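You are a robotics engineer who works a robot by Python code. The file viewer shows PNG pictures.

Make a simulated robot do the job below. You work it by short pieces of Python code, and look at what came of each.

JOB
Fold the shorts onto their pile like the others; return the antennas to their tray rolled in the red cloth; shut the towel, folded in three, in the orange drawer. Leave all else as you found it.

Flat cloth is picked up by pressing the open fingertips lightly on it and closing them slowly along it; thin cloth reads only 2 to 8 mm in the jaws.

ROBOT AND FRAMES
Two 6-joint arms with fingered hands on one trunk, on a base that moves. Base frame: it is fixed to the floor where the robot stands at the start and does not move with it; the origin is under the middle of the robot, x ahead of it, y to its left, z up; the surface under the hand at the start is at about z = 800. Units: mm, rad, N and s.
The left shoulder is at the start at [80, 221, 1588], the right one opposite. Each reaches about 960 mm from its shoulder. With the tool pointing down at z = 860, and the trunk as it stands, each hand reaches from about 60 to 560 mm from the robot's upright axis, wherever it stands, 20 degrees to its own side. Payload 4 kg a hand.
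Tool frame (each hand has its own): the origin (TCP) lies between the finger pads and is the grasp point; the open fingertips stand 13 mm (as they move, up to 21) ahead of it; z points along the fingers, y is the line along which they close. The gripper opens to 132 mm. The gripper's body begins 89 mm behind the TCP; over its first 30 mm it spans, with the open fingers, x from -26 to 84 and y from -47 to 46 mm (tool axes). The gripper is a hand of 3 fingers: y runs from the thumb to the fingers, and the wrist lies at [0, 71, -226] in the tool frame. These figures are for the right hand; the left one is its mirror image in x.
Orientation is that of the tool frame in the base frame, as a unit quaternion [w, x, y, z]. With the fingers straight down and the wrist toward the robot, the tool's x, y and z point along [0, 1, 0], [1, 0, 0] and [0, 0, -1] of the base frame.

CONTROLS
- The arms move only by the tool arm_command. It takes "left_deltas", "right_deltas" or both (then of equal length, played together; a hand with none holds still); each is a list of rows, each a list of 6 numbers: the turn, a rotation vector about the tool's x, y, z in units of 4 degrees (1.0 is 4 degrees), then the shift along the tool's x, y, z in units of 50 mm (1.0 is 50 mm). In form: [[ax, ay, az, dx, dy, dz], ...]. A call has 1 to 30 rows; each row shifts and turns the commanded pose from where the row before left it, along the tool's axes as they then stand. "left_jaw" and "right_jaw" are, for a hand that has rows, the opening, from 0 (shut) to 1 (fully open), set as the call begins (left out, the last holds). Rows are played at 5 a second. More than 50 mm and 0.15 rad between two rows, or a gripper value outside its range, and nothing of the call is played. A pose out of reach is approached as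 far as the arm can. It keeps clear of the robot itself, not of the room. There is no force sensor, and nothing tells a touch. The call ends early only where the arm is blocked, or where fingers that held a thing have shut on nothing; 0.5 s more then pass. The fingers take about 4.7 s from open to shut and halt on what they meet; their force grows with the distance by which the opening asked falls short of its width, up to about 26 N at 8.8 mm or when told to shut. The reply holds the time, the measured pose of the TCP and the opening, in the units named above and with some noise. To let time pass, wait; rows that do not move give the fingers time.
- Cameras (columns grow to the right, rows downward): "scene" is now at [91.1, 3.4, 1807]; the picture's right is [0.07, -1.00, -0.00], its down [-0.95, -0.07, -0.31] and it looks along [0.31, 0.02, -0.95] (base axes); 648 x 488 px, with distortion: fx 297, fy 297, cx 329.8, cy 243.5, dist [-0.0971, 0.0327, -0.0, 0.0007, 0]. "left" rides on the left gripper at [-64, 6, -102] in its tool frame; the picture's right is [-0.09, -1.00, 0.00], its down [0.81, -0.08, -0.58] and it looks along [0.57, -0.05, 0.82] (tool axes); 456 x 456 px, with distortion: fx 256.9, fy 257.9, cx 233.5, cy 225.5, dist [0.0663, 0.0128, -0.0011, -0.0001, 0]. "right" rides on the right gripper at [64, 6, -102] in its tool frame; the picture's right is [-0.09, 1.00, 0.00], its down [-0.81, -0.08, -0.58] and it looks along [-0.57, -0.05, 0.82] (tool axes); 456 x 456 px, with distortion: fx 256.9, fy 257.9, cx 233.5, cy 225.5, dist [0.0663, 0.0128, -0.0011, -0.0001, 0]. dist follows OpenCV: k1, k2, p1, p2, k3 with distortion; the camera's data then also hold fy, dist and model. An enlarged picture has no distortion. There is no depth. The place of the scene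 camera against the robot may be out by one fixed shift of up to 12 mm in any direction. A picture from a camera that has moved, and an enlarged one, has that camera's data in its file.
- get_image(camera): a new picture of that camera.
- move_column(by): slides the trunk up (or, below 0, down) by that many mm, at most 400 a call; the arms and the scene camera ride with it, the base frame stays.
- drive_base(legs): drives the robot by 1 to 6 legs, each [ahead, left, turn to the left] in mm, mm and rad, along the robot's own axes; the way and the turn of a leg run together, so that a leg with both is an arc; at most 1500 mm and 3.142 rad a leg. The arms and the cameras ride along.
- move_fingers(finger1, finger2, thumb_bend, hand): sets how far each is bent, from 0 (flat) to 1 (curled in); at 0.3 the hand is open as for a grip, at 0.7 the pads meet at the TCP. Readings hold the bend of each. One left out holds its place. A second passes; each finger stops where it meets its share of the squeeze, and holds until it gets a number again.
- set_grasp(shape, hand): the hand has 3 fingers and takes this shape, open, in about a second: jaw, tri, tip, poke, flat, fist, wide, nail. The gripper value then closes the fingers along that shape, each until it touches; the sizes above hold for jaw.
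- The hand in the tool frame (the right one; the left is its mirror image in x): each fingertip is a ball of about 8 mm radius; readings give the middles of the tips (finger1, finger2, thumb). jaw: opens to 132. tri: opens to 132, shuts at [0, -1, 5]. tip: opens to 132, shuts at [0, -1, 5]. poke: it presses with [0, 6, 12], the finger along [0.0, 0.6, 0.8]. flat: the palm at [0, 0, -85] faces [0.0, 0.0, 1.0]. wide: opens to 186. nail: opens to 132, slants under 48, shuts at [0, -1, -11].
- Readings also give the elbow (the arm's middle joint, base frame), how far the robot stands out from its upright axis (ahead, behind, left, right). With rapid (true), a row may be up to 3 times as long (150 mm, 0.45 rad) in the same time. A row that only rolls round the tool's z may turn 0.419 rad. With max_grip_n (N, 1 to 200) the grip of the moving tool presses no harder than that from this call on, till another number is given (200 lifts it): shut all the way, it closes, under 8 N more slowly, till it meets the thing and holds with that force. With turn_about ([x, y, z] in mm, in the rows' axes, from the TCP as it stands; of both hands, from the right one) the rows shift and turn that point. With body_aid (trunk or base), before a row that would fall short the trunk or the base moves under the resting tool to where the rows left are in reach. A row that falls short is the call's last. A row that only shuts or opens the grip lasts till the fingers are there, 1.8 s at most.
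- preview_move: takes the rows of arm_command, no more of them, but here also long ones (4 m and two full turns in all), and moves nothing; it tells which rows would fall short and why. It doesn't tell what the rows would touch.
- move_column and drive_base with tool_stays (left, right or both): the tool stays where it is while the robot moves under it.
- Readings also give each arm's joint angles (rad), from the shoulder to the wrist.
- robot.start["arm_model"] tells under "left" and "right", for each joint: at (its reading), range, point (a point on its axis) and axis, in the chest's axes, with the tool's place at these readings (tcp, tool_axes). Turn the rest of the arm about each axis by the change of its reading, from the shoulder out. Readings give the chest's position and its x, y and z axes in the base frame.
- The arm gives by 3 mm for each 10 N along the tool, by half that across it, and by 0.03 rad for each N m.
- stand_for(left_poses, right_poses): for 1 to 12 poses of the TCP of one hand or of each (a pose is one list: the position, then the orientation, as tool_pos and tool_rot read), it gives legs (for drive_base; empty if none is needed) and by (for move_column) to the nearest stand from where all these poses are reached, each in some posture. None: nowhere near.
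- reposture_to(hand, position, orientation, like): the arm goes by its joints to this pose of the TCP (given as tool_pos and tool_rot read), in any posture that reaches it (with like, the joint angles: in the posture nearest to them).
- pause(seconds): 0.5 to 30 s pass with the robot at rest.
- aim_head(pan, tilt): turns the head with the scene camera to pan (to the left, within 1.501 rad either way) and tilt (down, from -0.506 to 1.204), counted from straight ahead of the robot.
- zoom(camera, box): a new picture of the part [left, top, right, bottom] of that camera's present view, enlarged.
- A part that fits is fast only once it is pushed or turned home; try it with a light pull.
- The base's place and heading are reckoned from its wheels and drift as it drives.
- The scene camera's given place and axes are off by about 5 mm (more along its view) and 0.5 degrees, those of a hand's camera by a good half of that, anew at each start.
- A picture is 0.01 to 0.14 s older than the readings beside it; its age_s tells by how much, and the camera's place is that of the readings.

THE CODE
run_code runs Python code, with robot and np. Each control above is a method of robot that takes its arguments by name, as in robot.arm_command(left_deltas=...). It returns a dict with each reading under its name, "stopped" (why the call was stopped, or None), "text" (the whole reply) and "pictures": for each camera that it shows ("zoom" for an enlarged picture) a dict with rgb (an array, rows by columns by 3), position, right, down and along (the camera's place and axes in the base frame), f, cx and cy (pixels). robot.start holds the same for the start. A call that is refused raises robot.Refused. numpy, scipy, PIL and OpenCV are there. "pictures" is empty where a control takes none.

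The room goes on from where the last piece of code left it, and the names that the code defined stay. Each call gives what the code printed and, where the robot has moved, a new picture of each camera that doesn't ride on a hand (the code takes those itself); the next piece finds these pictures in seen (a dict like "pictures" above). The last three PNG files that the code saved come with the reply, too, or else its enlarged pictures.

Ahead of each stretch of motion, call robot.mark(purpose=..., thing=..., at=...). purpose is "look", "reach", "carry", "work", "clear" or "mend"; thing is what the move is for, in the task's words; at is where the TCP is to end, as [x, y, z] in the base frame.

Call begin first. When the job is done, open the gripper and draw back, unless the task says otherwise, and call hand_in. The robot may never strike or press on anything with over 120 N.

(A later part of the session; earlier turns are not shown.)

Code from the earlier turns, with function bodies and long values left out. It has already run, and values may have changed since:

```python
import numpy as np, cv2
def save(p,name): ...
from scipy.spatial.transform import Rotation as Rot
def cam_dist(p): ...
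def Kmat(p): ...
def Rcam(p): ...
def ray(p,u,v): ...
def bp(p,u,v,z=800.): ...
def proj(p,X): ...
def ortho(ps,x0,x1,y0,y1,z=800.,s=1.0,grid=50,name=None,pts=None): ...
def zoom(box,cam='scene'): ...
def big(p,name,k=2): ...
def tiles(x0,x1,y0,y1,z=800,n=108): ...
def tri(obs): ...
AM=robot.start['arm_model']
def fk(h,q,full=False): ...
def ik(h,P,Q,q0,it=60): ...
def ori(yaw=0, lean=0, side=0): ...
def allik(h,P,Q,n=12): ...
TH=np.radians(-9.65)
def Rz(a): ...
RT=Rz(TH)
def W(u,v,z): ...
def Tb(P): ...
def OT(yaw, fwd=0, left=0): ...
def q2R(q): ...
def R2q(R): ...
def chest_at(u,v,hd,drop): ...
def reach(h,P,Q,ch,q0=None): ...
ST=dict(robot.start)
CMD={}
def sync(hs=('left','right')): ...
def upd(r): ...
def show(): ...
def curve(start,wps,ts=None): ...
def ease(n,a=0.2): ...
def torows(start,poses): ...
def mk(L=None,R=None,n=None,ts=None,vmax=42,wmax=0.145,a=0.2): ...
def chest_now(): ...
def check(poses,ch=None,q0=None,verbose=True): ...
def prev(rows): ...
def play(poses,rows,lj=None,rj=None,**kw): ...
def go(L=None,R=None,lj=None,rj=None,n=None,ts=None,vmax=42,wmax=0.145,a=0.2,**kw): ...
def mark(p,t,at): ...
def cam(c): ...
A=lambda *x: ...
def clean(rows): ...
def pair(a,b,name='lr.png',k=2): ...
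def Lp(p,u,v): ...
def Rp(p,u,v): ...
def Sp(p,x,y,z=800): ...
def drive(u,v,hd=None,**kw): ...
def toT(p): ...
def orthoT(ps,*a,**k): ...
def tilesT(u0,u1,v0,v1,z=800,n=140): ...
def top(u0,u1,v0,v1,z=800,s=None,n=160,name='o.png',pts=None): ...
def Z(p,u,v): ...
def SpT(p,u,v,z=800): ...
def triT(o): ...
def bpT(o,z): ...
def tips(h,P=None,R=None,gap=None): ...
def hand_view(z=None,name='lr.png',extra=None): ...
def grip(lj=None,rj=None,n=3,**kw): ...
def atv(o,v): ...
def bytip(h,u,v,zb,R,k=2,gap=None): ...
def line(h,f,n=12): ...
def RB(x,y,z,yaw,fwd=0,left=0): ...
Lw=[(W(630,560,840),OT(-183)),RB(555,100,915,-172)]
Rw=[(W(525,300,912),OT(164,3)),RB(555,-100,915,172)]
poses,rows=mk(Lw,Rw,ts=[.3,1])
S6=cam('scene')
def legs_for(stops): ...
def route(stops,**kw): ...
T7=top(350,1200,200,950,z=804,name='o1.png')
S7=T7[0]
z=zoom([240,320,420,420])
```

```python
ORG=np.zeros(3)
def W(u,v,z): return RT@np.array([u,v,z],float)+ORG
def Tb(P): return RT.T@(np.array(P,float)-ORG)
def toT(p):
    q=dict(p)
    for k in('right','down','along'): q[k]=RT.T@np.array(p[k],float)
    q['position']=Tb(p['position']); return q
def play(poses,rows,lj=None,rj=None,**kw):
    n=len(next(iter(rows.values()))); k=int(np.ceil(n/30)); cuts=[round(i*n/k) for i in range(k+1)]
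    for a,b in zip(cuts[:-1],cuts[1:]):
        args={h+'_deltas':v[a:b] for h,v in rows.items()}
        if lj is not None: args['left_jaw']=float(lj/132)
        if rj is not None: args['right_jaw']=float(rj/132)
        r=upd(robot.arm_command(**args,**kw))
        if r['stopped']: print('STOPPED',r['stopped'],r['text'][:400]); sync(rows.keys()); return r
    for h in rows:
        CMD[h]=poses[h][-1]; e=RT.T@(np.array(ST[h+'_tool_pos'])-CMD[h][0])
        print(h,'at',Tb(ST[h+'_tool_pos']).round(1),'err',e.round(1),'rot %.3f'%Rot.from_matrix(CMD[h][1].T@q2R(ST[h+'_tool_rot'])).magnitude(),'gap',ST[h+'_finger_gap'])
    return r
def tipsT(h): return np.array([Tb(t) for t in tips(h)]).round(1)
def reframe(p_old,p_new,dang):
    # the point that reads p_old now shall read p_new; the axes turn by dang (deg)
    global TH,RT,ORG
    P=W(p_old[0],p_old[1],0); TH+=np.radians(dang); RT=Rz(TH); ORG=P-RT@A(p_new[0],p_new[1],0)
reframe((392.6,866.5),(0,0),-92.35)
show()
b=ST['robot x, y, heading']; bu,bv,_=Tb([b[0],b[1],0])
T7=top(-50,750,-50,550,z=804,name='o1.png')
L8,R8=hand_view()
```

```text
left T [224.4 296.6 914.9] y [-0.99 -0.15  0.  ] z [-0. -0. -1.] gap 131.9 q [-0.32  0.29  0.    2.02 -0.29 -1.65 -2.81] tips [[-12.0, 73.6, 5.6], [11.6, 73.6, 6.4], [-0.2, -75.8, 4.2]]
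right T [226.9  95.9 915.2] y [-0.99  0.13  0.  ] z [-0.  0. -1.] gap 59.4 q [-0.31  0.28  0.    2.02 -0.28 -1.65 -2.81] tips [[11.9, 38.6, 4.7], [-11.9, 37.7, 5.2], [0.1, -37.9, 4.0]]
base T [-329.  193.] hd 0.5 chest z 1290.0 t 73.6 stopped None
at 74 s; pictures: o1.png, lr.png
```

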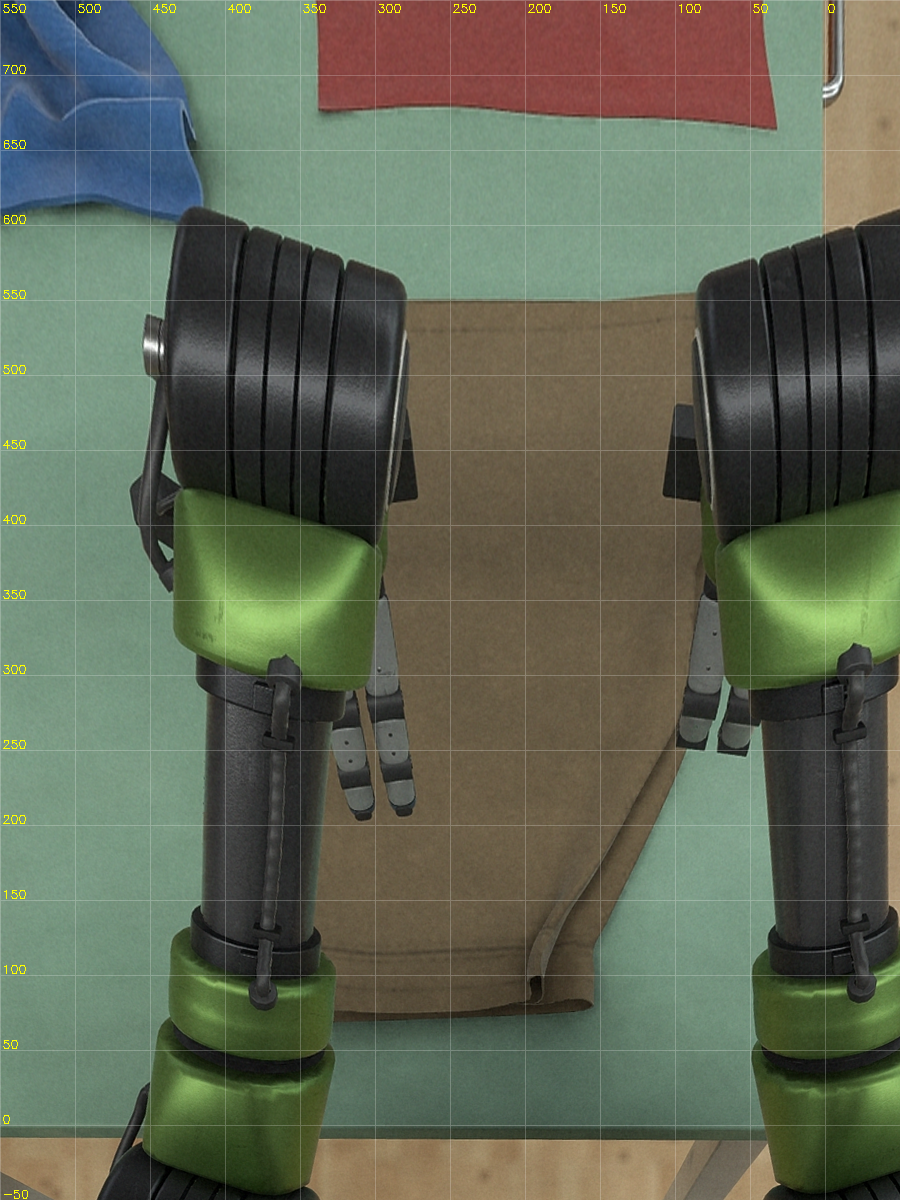

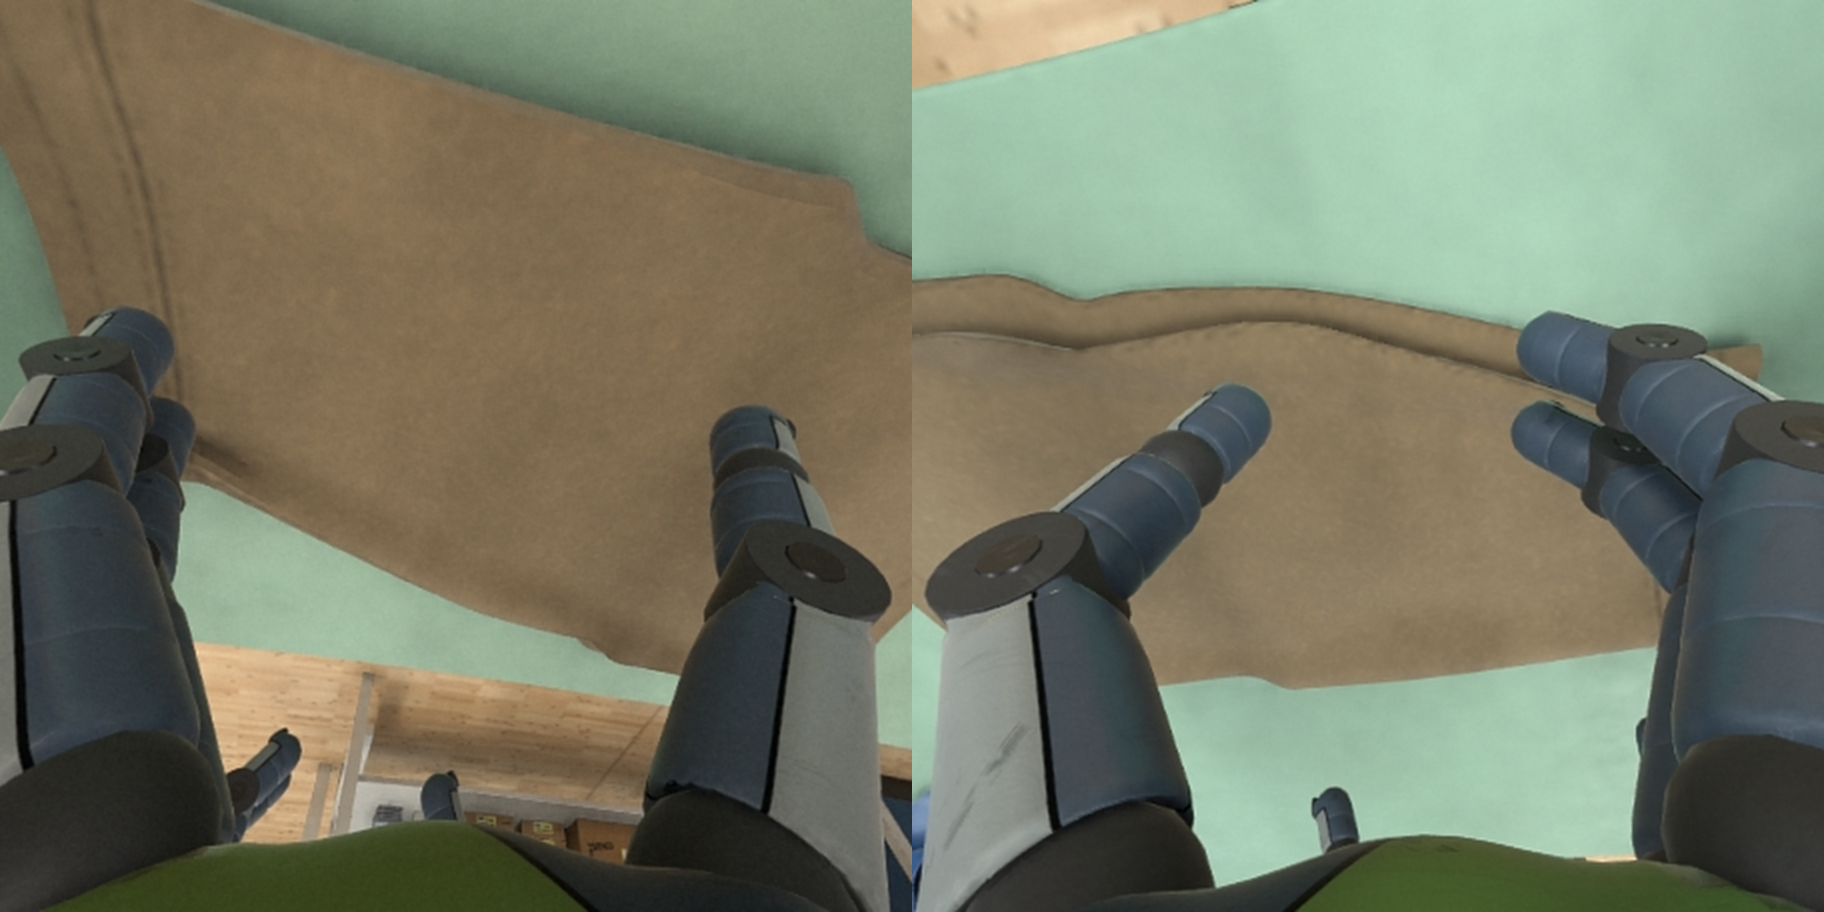

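```python
def pinch_path(pf,yaw,g0,g1,zf,zt,press,n=None,pin='fingers',extra=0):
    # pf: (u,v) of the resting side; zf, zt: height of the surface under fingers and thumb
    n=n or int(np.ceil((g0-g1)/5.6)); out=[]
    for g in np.linspace(g0,g1,n+1):
        tf=A(0,g/2+8,5); tt=A(0,-g/2-9,4); d=g+17
        lean=np.degrees(np.arcsin(np.clip((zf-zt+1)/d,-.23,.23)))   # tips toward tool +y: fingers rise
        R=RT@ori(yaw,lean)
        P=W(pf[0],pf[1],zf+8-press)-R@tf if pin=='fingers' else W(pf[0],pf[1],zt+8-press)-R@tt
        out.append((P,R))
    return out
ppL=pinch_path((490,296),-176,59,5,804.5,800,3); ppR=pinch_path((493,96),176,59,5,804.5,800,3)
print([np.round(Tb(p[0]),1) for p in ppL[::5]],[np.round(RT.T@p[1][:,2],2) for p in ppL[::5]])
for st in [(-285,196,0,297),(-285,196,0,350),(-285,196,0,390)]:
    ch=chest_at(*st); print(st)
    q=check({'left':ppL,'right':ppR},ch)
    sv=dict(CMD); CMD.update(left=ppL[-1],right=ppR[-1])
    p2,r2=mk(*[[(W(455,v,895),OT(y,0)),(W(330,v,960),OT(y,15)),(W(225,v,905),OT(y,28)),(W(168,v,845),OT(y,38))] for v,y in((296,-174),(96,174))],vmax=20); check(p2,ch,q); CMD.update(sv)
```

```text
[array([527.7, 298.6, 811.8]), array([514.4, 297.7, 811.8]), array([501.3, 296.8, 812. ])] [array([-0.07, -0.01, -1.  ]), array([-0.11, -0.01, -0.99]), array([-0.23, -0.02, -0.97])]
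(-285, 196, 0, 297)
left n 11 maxerr 17.5 bad [0, 1, 2, 3, 4, 5, 6, 7, 8, 9, 10] margins [1.69 1.08 0.25 2.67 0.97 0.13] maxstep 0.17 min|j6| 0.78 elbow/wrist z [1119. 1045.] end [-0.17  1.    0.    0.49 -0.12 -1.03 -2.87]
right n 11 maxerr 25.1 bad [0, 1, 2, 3, 4, 5, 6, 7, 8, 9, 10] margins [1.68 0.94 0.   2.64 1.11 0.17] maxstep 0.39 min|j6| 0.64 elbow/wrist z [1106. 1046.] end [-0.18  1.2   0.    0.07 -0.14 -0.82 -2.83]
left n 28 maxerr 11.3 bad [0, 1] margins [1.24 0.71 0.22 1.84 0.57 0.15] maxstep 0.30 min|j6| 0.82 elbow/wrist z [914. 980.] end [-0.62 -0.44  0.    2.25 -1.02 -0.82 -2.07]
right n 28 maxerr 346.8 bad [0, 1, 2, 3, 4, 5, 6, 7, 8, 9, 10, 11, 12, 13, 14, 15, 16, 17, 18, 19, 20, 21, 22, 23, 24, 25, 26, 27] margins [1.15 0.83 0.02 1.88 0.56 0.  ] maxstep 5.80 min|j6| 0.80 elbow/wrist z [ 914. 1021.] end [-0.72 -0.32  0.    2.29 -0.98 -0.98  3.  ]
(-285, 196, 0, 350)
left n 11 maxerr 0.8 bad [] margins [1.69 0.96 0.18 2.69 0.96 0.14] maxstep 0.19 min|j6| 0.95 elbow/wrist z [1073. 1042.] end [-0.17  1.2   0.    0.21 -0.13 -0.96 -2.85]
right n 11 maxerr 4.8 bad [10] margins [1.68 0.96 0.18 2.68 0.99 0.15] maxstep 0.21 min|j6| 0.91 elbow/wrist z [1084. 1042.] end [-0.18  1.16  0.    0.3  -0.13 -1.01 -2.85]
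left n 28 maxerr 0.1 bad [] margins [1.24 0.74 0.14 1.96 0.44 0.12] maxstep 0.17 min|j6| 0.92 elbow/wrist z [861. 980.] end [-0.62 -0.41  0.    2.39 -0.9  -0.92 -2.25]
right n 28 maxerr 0.1 bad [] margins [1.23 0.75 0.15 1.95 0.44 0.13] maxstep 0.25 min|j6| 0.93 elbow/wrist z [861. 979.] end [-0.64 -0.4   0.    2.38 -0.91 -0.93 -2.24]
(-285, 196, 0, 390)
left n 11 maxerr 0.1 bad [] margins [1.69 1.06 0.49 2.7  0.82 0.12] maxstep 0.07 min|j6| 1.08 elbow/wrist z [1031. 1042.] end [-0.17  1.11  0.    0.52 -0.12 -1.18 -2.88]
right n 11 maxerr 0.1 bad [] margins [1.68 1.02 0.41 2.7  0.85 0.13] maxstep 0.08 min|j6| 1.06 elbow/wrist z [1039. 1042.] end [-0.18  1.15  0.    0.44 -0.12 -1.14 -2.87]
left n 28 maxerr 0.0 bad [] margins [1.24 0.79 0.07 2.04 0.34 0.09] maxstep 0.14 min|j6| 1.01 elbow/wrist z [821. 980.] end [-0.62 -0.36  0.    2.48 -0.83 -1.01 -2.38]
right n 28 maxerr 0.0 bad [] margins [1.23 0.8  0.07 2.02 0.34 0.1 ] maxstep 0.14 min|j6| 1.02 elbow/wrist z [821. 980.] end [-0.64 -0.35  0.    2.47 -0.84 -1.02 -2.37]
at 74 s; pictures: none, as the robot has not moved
```

```python
EDGE=dict(u=0)
def check(poses,ch=None,q0=None,verbose=True):
    ch=ch or chest_now(); out={}; arms={}
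    for h,pp in poses.items():
        q=np.array(q0[h] if q0 else ST[h+'_joint angles']); rg=np.array(AM[h]['range']); Q=[];E=[];cl=[];seg=[]
        for P,R in pp:
            q,e=reach(h,P,R,ch,q); Q.append(q);E.append(e); pt=fk(h,q,True)[2]
            el,wr=Tb(ch[1]@pt[3]+ch[0]),Tb(ch[1]@pt[5]+ch[0])
            cl.append(min(np.hypot(max(0,EDGE['u']-x[0]),max(0,x[2]-800)) for x in (el,wr)))
            hb=Tb(P-R[:,2]*110); seg.append(np.vstack([np.linspace(el,wr,8),np.linspace(wr,hb,4)]))
        Q=np.array(Q); mg=np.minimum(Q-rg[:,0],rg[:,1]-Q).min(0); out[h]=q; arms[h]=seg
        if verbose: print(h,'n',len(pp),'maxerr %.1f'%max(E),'bad',[i for i,e in enumerate(E) if e>1][:6],'margins',np.delete(mg,2).round(2),'step %.2f'%(np.abs(np.diff(Q,axis=0)).max() if len(Q)>1 else 0),'min|j6| %.2f'%np.abs(Q[:,5]).min(),'joint-table %.0f'%min(cl),'end',q.round(2))
    if len(arms)==2 and verbose:
        print('arm-arm %.0f'%min(np.linalg.norm(a[:,None]-b[None],axis=2).min() for a,b in zip(arms['left'],arms['right'])))
    return out
for st in [(-283,196,0,365),(-283,196,0,380)]:
    ch=chest_at(*st); print(st)
    q=check({'left':ppL,'right':ppR},ch)
    sv=dict(CMD); CMD.update(left=ppL[-1],right=ppR[-1])
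    p2,r2=mk(*[[(W(455,v,895),OT(y,0)),(W(330,v,960),OT(y,15)),(W(225,v,905),OT(y,28)),(W(168,v,845),OT(y,38))] for v,y in((296,-174),(96,174))],vmax=20); check(p2,ch,q); CMD.update(sv)
print(Tb(ST['left_elbow']),ST['stands out'])
z=zoom([180,320,300,420]); big(z,'z.png'); 
e=np.array(ST['left_elbow']); print(proj(z,[e,e+W(0,0,60)-W(0,0,0),e+W(60,0,0)-W(0,0,0),e+W(0,-60,0)-W(0,0,0)])*2)
```

```text
(-283, 196, 0, 365)
left n 11 maxerr 0.1 bad [] margins [1.69 1.05 0.41 2.69 0.89 0.13] step 0.08 min|j6| 1.02 joint-table 242 end [-0.17  1.11  0.    0.44 -0.12 -1.1  -2.87]
right n 11 maxerr 0.1 bad [] margins [1.68 1.   0.29 2.69 0.92 0.14] step 0.13 min|j6| 0.99 joint-table 242 end [-0.18  1.17  0.    0.32 -0.13 -1.04 -2.85]
arm-arm 197
left n 28 maxerr 0.0 bad [] margins [1.24 0.76 0.11 1.98 0.4  0.11] step 0.14 min|j6| 0.95 joint-table 95 end [-0.63 -0.4   0.    2.43 -0.88 -0.95 -2.29]
right n 28 maxerr 0.1 bad [] margins [1.22 0.76 0.12 1.97 0.4  0.12] step 0.15 min|j6| 0.97 joint-table 96 end [-0.65 -0.39  0.    2.42 -0.89 -0.97 -2.28]
arm-arm 185
(-283, 196, 0, 380)
left n 11 maxerr 0.1 bad [] margins [1.69 1.07 0.48 2.7  0.84 0.12] step 0.07 min|j6| 1.07 joint-table 237 end [-0.17  1.1   0.    0.52 -0.12 -1.16 -2.88]
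right n 11 maxerr 0.1 bad [] margins [1.68 1.03 0.4  2.69 0.87 0.14] step 0.08 min|j6| 1.04 joint-table 242 end [-0.18  1.13  0.    0.44 -0.12 -1.12 -2.87]
arm-arm 197
left n 28 maxerr 0.0 bad [] margins [1.24 0.77 0.08 2.01 0.36 0.1 ] step 0.14 min|j6| 0.99 joint-table 82 end [-0.63 -0.38  0.    2.46 -0.85 -0.99 -2.34]
right n 28 maxerr 0.0 bad [] margins [1.22 0.78 0.09 2.   0.36 0.1 ] step 0.15 min|j6| 1.00 joint-table 82 end [-0.65 -0.37  0.    2.45 -0.86 -1.   -2.33]
arm-arm 185
[-114.42489564  372.04439008  941.        ] [640.0, 290.0, 310.0, 310.0]
[[634.03814787 405.72069691]
 [547.12017116 345.3699239 ]
 [684.18227231 113.89466265]
 [923.72616687 408.83400565]]
at 74 s; pictures: z.png
```

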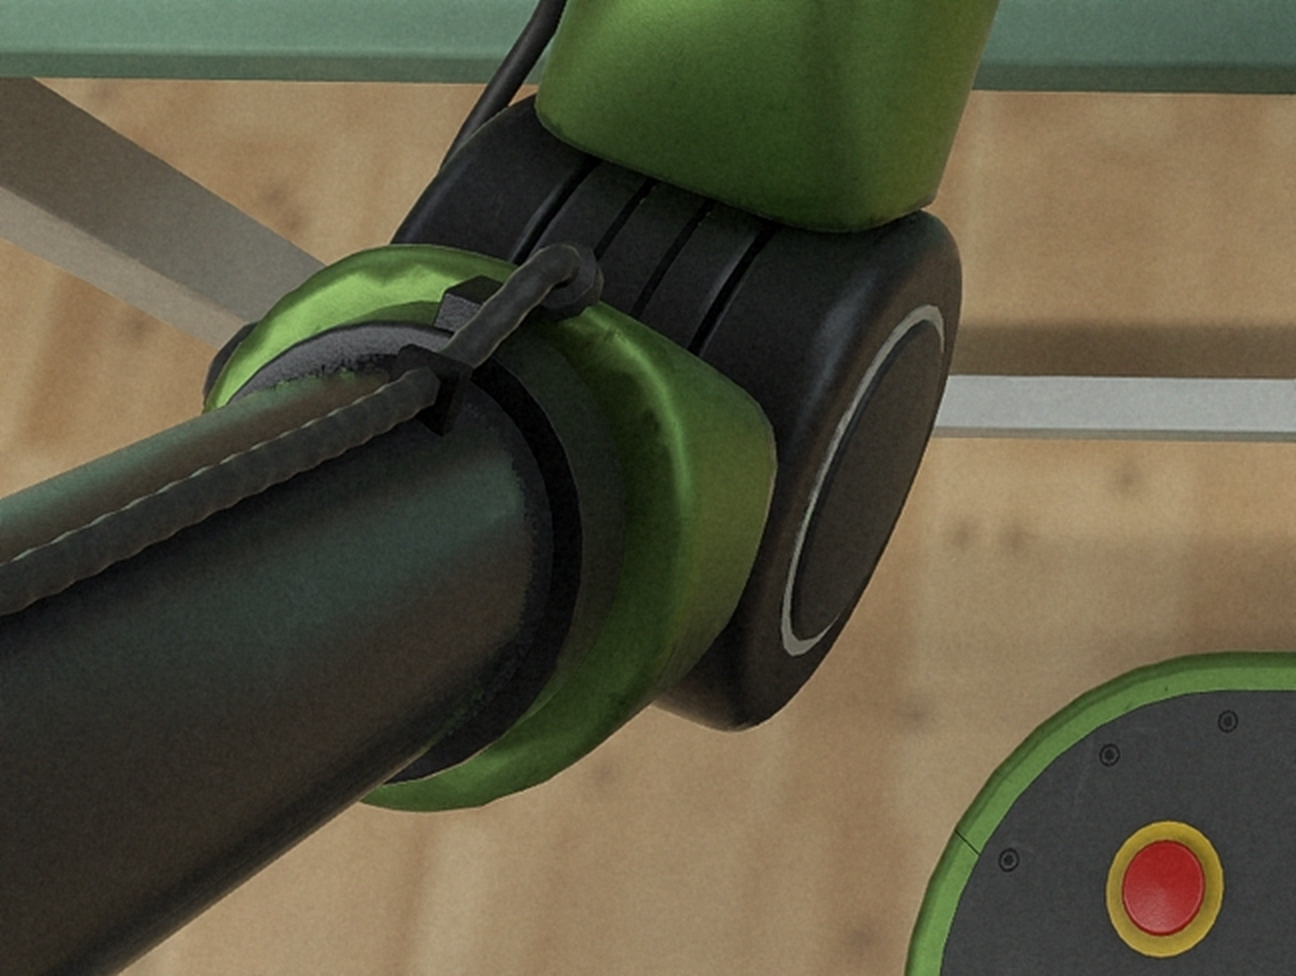

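```python
mark('reach','shorts',ppL[0][0])
Lw=[(W(476,298,918),ppL[0][1])]; Rw=[(W(479,94,918),ppR[0][1])]
poses,rows=mk(Lw,Rw,vmax=34); check(poses)
if clean(rows):
    play(poses,rows,lj=59,rj=59)
    drive(-283,196)
    upd(robot.move_column(by=-72)); sync(); show()
    L9,R9=hand_view(803)
    T8=top(-50,750,-50,550,z=804,name='o1.png')
```

```text
left n 9 maxerr 0.1 bad [] margins [1.56 1.14 0.61 2.59 0.37 0.13] step 0.24 min|j6| 1.13 joint-table 177 end [-0.19  1.03  0.    0.71 -0.16 -1.13 -2.87]
right n 9 maxerr 0.1 bad [] margins [1.58 1.14 0.6  2.59 0.37 0.13] step 0.24 min|j6| 1.14 joint-table 175 end [-0.17  1.02  0.    0.72 -0.16 -1.14 -2.87]
arm-arm 183
left at [476.5 298.5 918.5] err [0.5 0.5 0.5] rot 0.005 gap 58.8
right at [479.   94.2 918.5] err [0.  0.2 0.5] rot 0.007 gap 59.1
left T [521.4 300.9 847.4] y [-1.   -0.07  0.07] z [-0.07 -0.   -1.  ] gap 58.8 q [-0.19  1.    0.    0.78 -0.16 -1.17 -2.88] tips [[-11.7, 37.0, 5.0], [12.0, 37.4, 4.5], [0.4, -38.6, 4.0]]
right T [524.1  97.4 846.8] y [-0.99  0.08  0.07] z [-0.07  0.   -1.  ] gap 59.1 q [-0.18  1.    0.    0.78 -0.17 -1.17 -2.86] tips [[11.9, 38.6, 4.7], [-11.9, 37.0, 4.4], [0.1, -37.9, 4.0]]
base T [-284.  197.] hd 0.5 chest z 1217.9 t 79.3 stopped None
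at 79 s; pictures: scene, lr.png, o1.png
```

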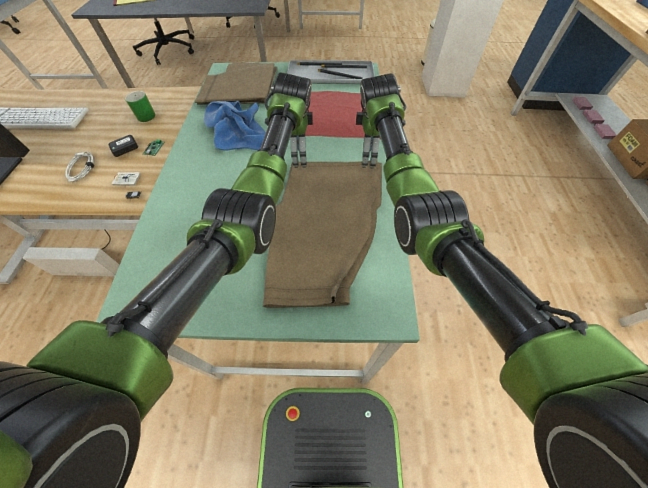

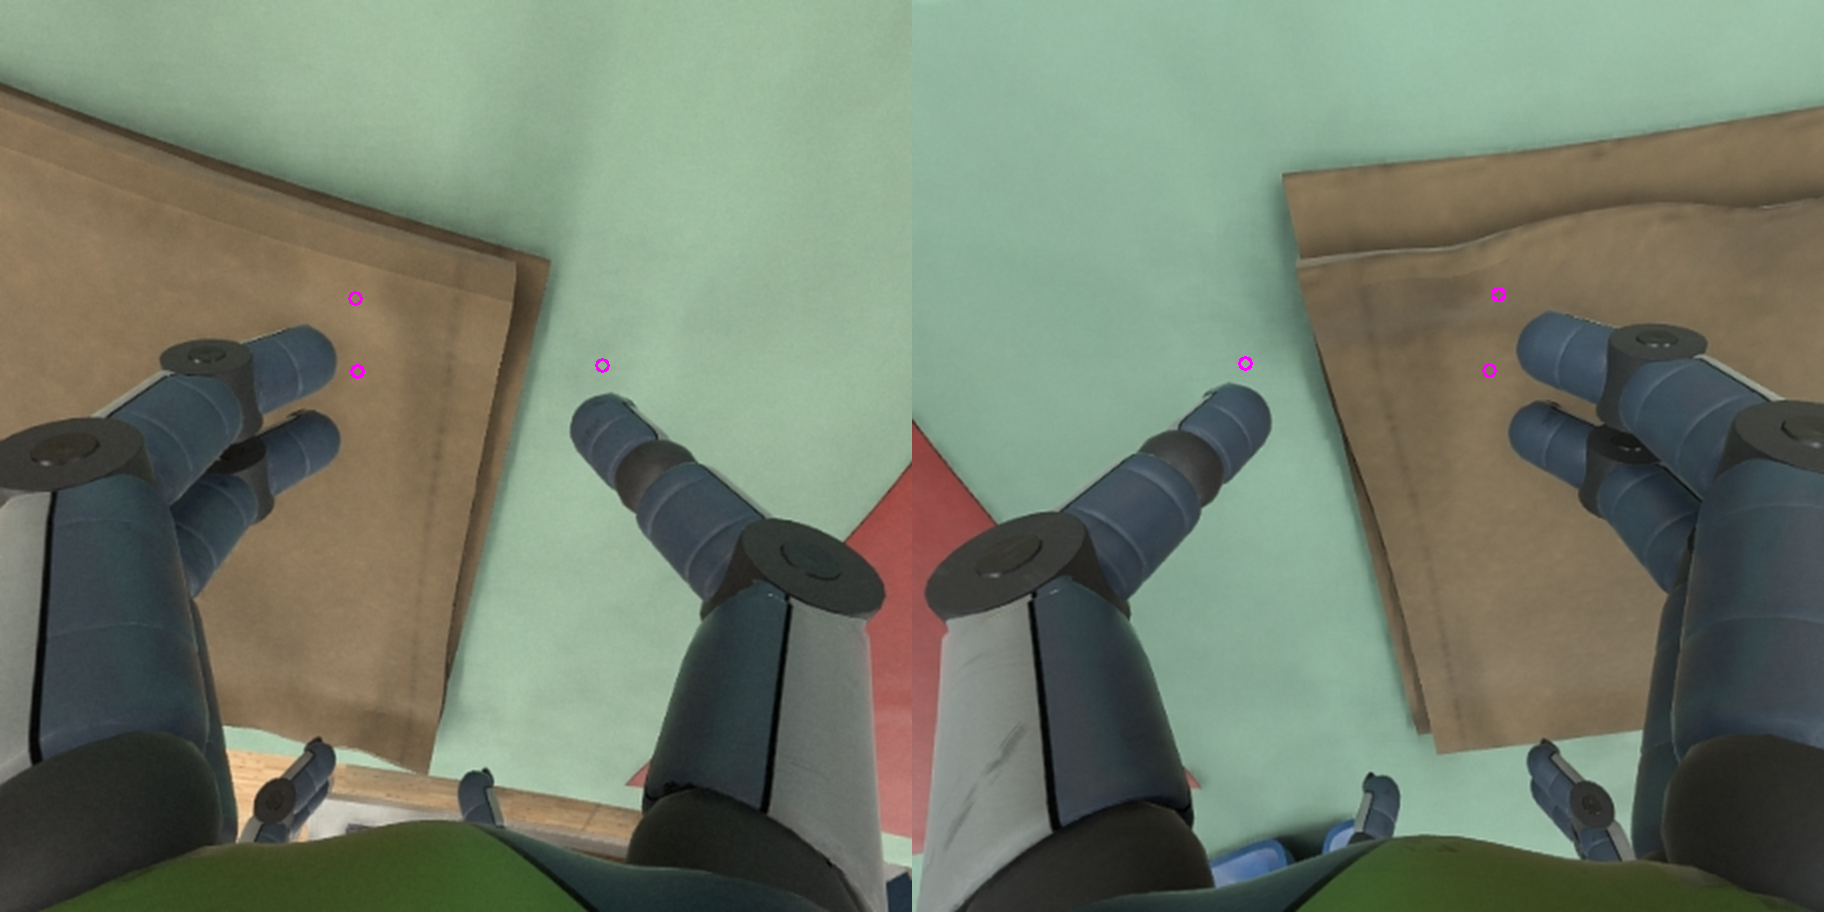

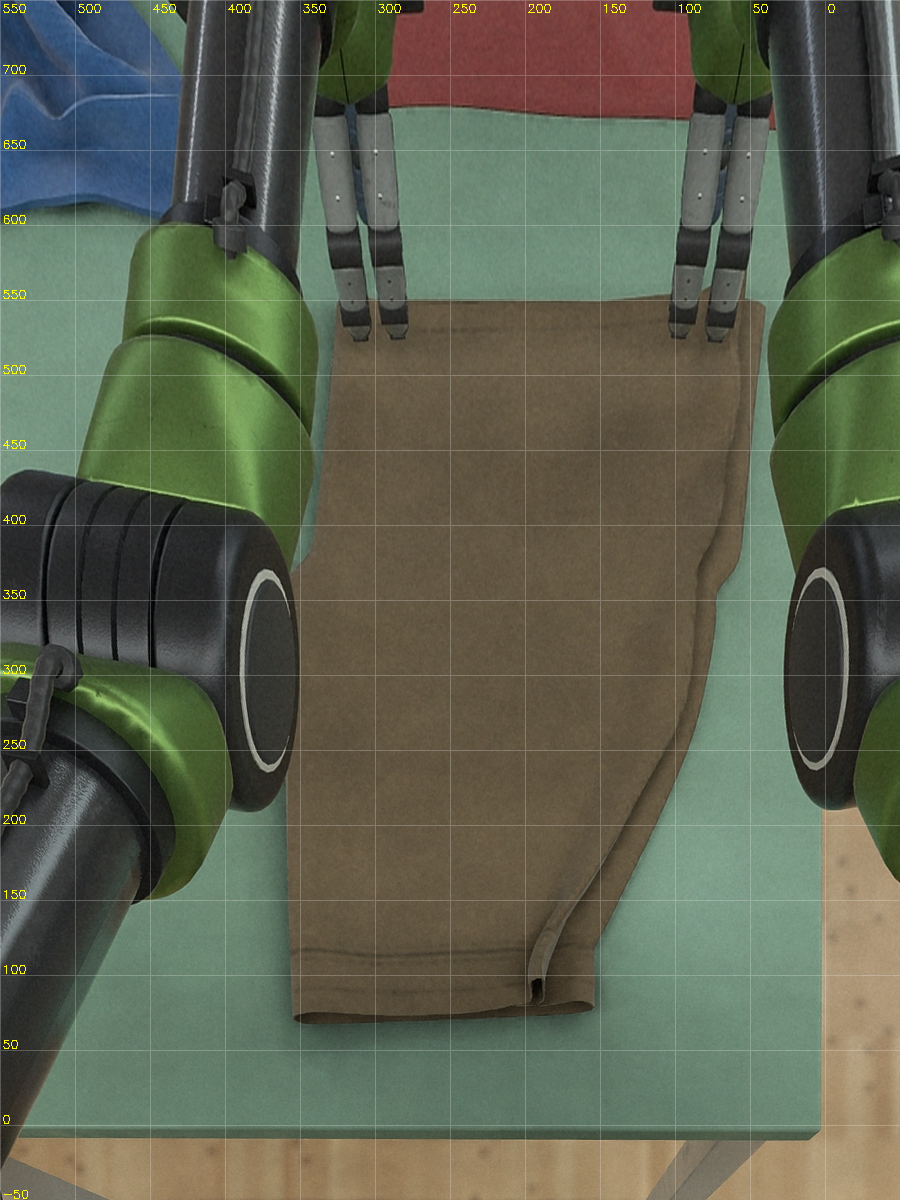

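```python
print('L low',bpT(Lp(L9,550,262),803),bpT(Lp(L9,522,365),803),'L up',bpT(Lp(L9,515,263),809),'R low',bpT(Rp(R9,1283,175),805),'R up',bpT(Rp(R9,1298,264),812),bpT(Rp(R9,1325,365),808))
print(triT([Lp(L9,550,262),Rp(R9,1418,732)]),triT([Lp(L9,428,776),Rp(R9,1298,264)]))
eL=bpT(Lp(L9,522,365),803)[0]; eR=bpT(Rp(R9,1325,365),808)[0]
ppL=pinch_path((eL-63,294),-176,59,5,804.5,800,3); ppR=pinch_path((eR-63,100),176,59,5,804.5,800,3)
up=lambda p,d:(p[0]+A(0,0,d),p[1])
go([up(ppL[0],12),ppL[0]],[up(ppR[0],12),ppR[0]],n=6,ts=[.6,1])
print(tipsT('left'),tipsT('right'))
_=hand_view()
```

```text
L low [536.5 329.8 803. ] [535.7 298.8 803. ] L up [526.8 329.4 809. ] R low [536.6  48.6 805. ] R up [537.6  67.3 812. ] [537.7  97.5 808. ]
(array([537.6, 328.8, 799.1]), [0.7, 0.7]) (array([536.1,  65.4, 819.8]), [0.5, 0.5])
left at [510.9 296.7 816.1] err [0.5 0.1 4.3] rot 0.013 gap 58.8
right at [512.7  96.8 816.1] err [ 0.3 -0.5  4.3] rot 0.011 gap 58.8
[[471.7 305.5 813.3]
 [473.6 282.1 813.7]
 [548.2 299.1 809.8]] [[473.2  87.5 813.8]
 [476.4 111.1 814. ]
 [550.2  94.2 809.8]]
at 81 s; pictures: scene, lr.png
```

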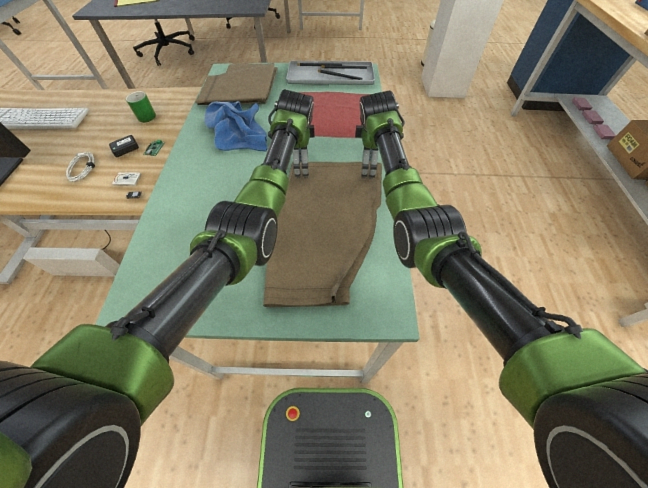

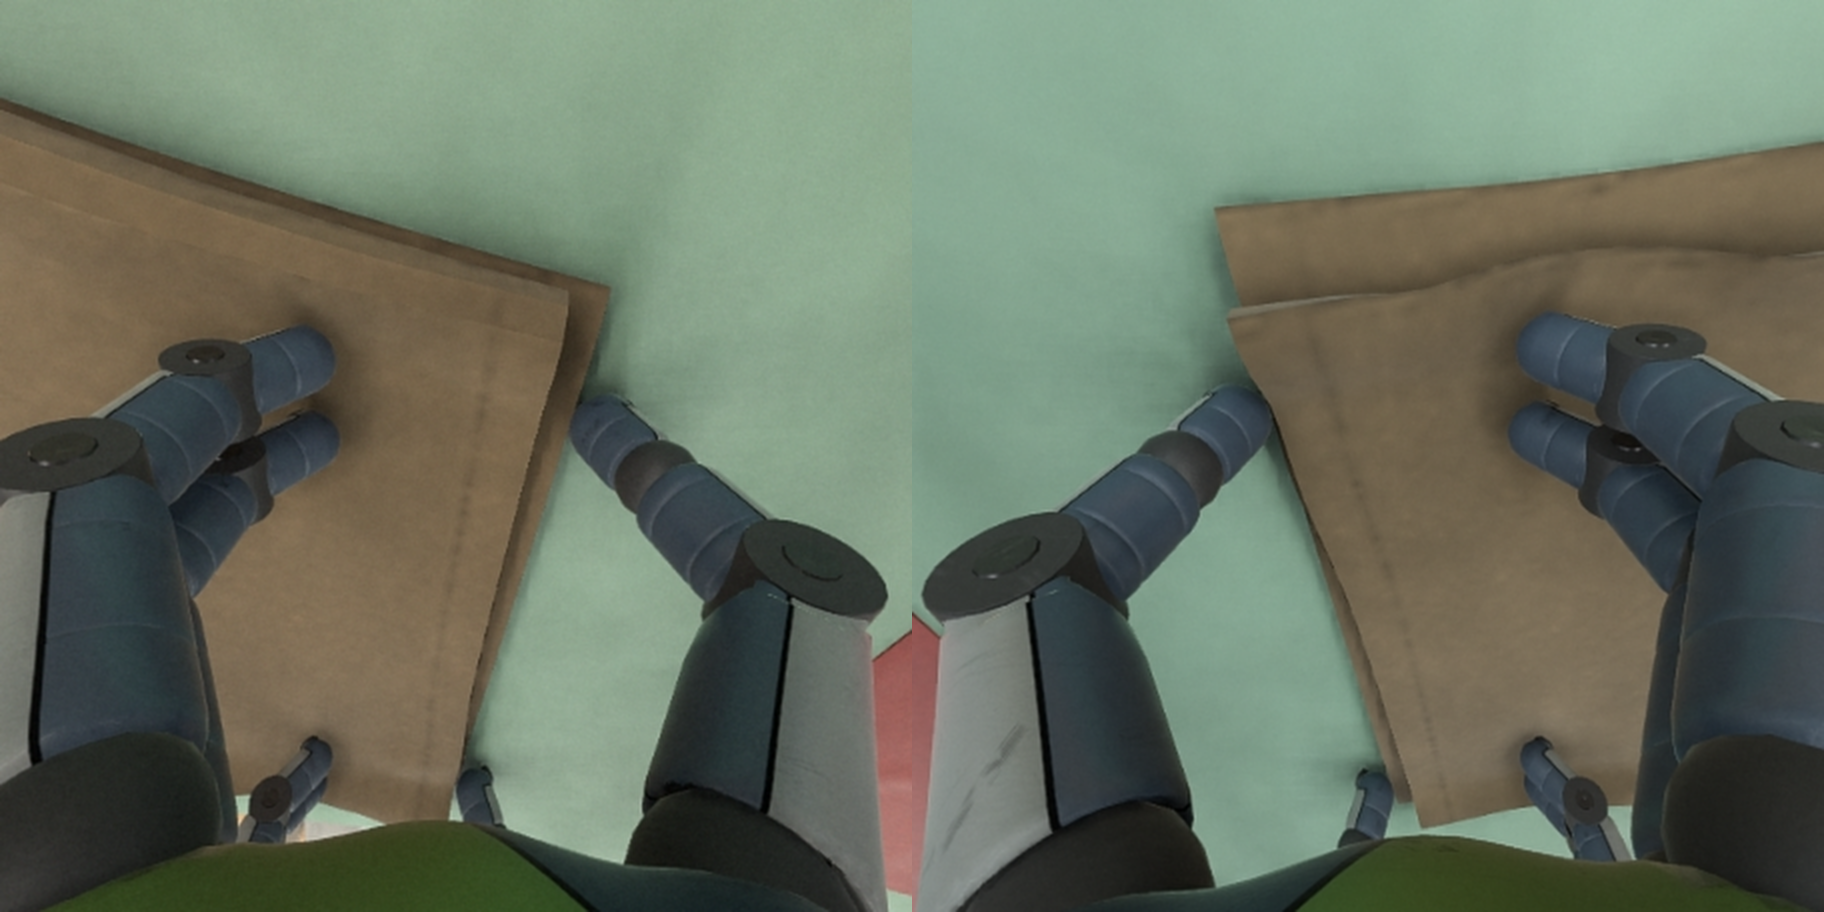

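```python
ZT=801.4
ppL=pinch_path((eL-63,294),-176,59,5,804.5,ZT,3.3); ppR=pinch_path((eR-63,100),176,59,5,804.5,ZT,3.3)
def run_poses(L=None,R=None,lj=None,rj=None,hold=0,**kw):
    poses={h:list(p)+[p[-1]]*hold for h,p in(('left',L),('right',R)) if p}
    rows={h:torows(CMD[h],poses[h]) for h in poses}
    return play(poses,rows,lj,rj,**kw)
run_poses(ppL[1:],ppR[1:],0,0,hold=3)
print(tipsT('left'),tipsT('right'))
_=hand_view()
```

```text
left at [484.5 294.4 817.7] err [ 0.6 -0.4  5.5] rot 0.012 gap 9.8
right at [486.5  99.1 818.2] err [ 0.5 -0.1  6. ] rot 0.007 gap 1.4
[[478.9 306.  813.4]
 [480.6 282.8 813. ]
 [505.2 295.5 811. ]] [[474.1  88.3 812.9]
 [477.6 111.8 813.5]
 [501.2  98.3 811. ]]
at 85 s; pictures: scene, lr.png
```

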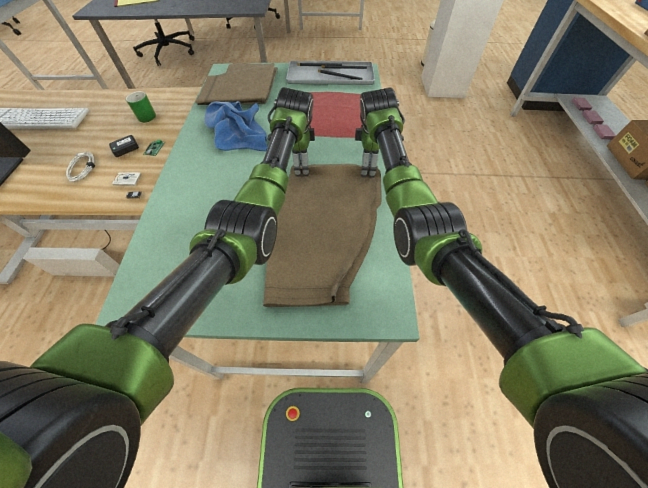

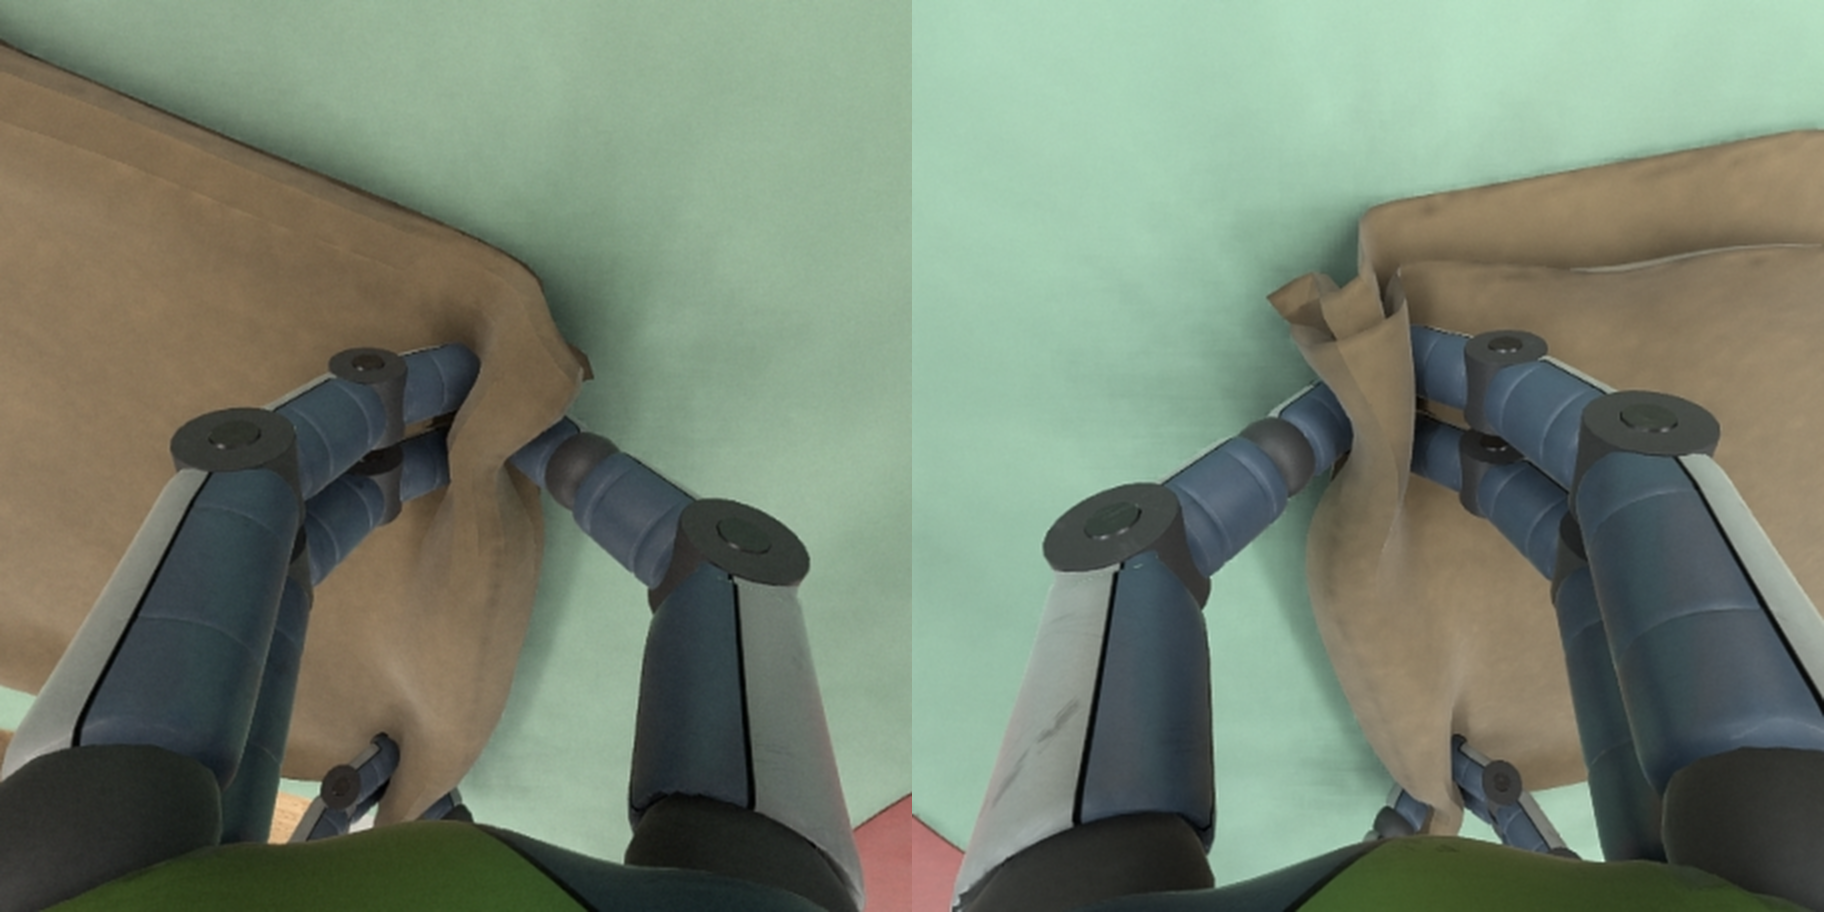

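```python
mark('work','shorts',W(168,294,842))
mkw=lambda pts:[[(W(u,v,z),OT(y,f)) for u,z,f in pts] for v,y in((294,-175),(99,175))]
poses,rows=mk(*mkw([(472,850,-8),(425,915,2),(345,958,14)]),vmax=20); check(poses)
if clean(rows): play(poses,rows)
_=hand_view(); big(zoom([230,90,430,320]),'z.png')
```

```text
left n 13 maxerr 0.1 bad [] margins [1.56 1.21 0.57 2.57 0.41 0.1 ] step 0.14 min|j6| 1.24 joint-table 108 end [-0.31  0.5   0.    2.   -0.29 -1.59 -2.9 ]
right n 13 maxerr 0.1 bad [] margins [1.58 1.22 0.55 2.57 0.41 0.1 ] step 0.13 min|j6| 1.25 joint-table 106 end [-0.28  0.49  0.    2.02 -0.29 -1.6  -2.9 ]
arm-arm 183
left at [344.5 294.2 956.5] err [-0.5  0.2 -1.5] rot 0.005 gap 9.0
right at [343.9  97.8 957.3] err [-1.1 -1.2 -0.7] rot 0.007 gap 3.6
at 88 s; pictures: scene, lr.png, z.png
```

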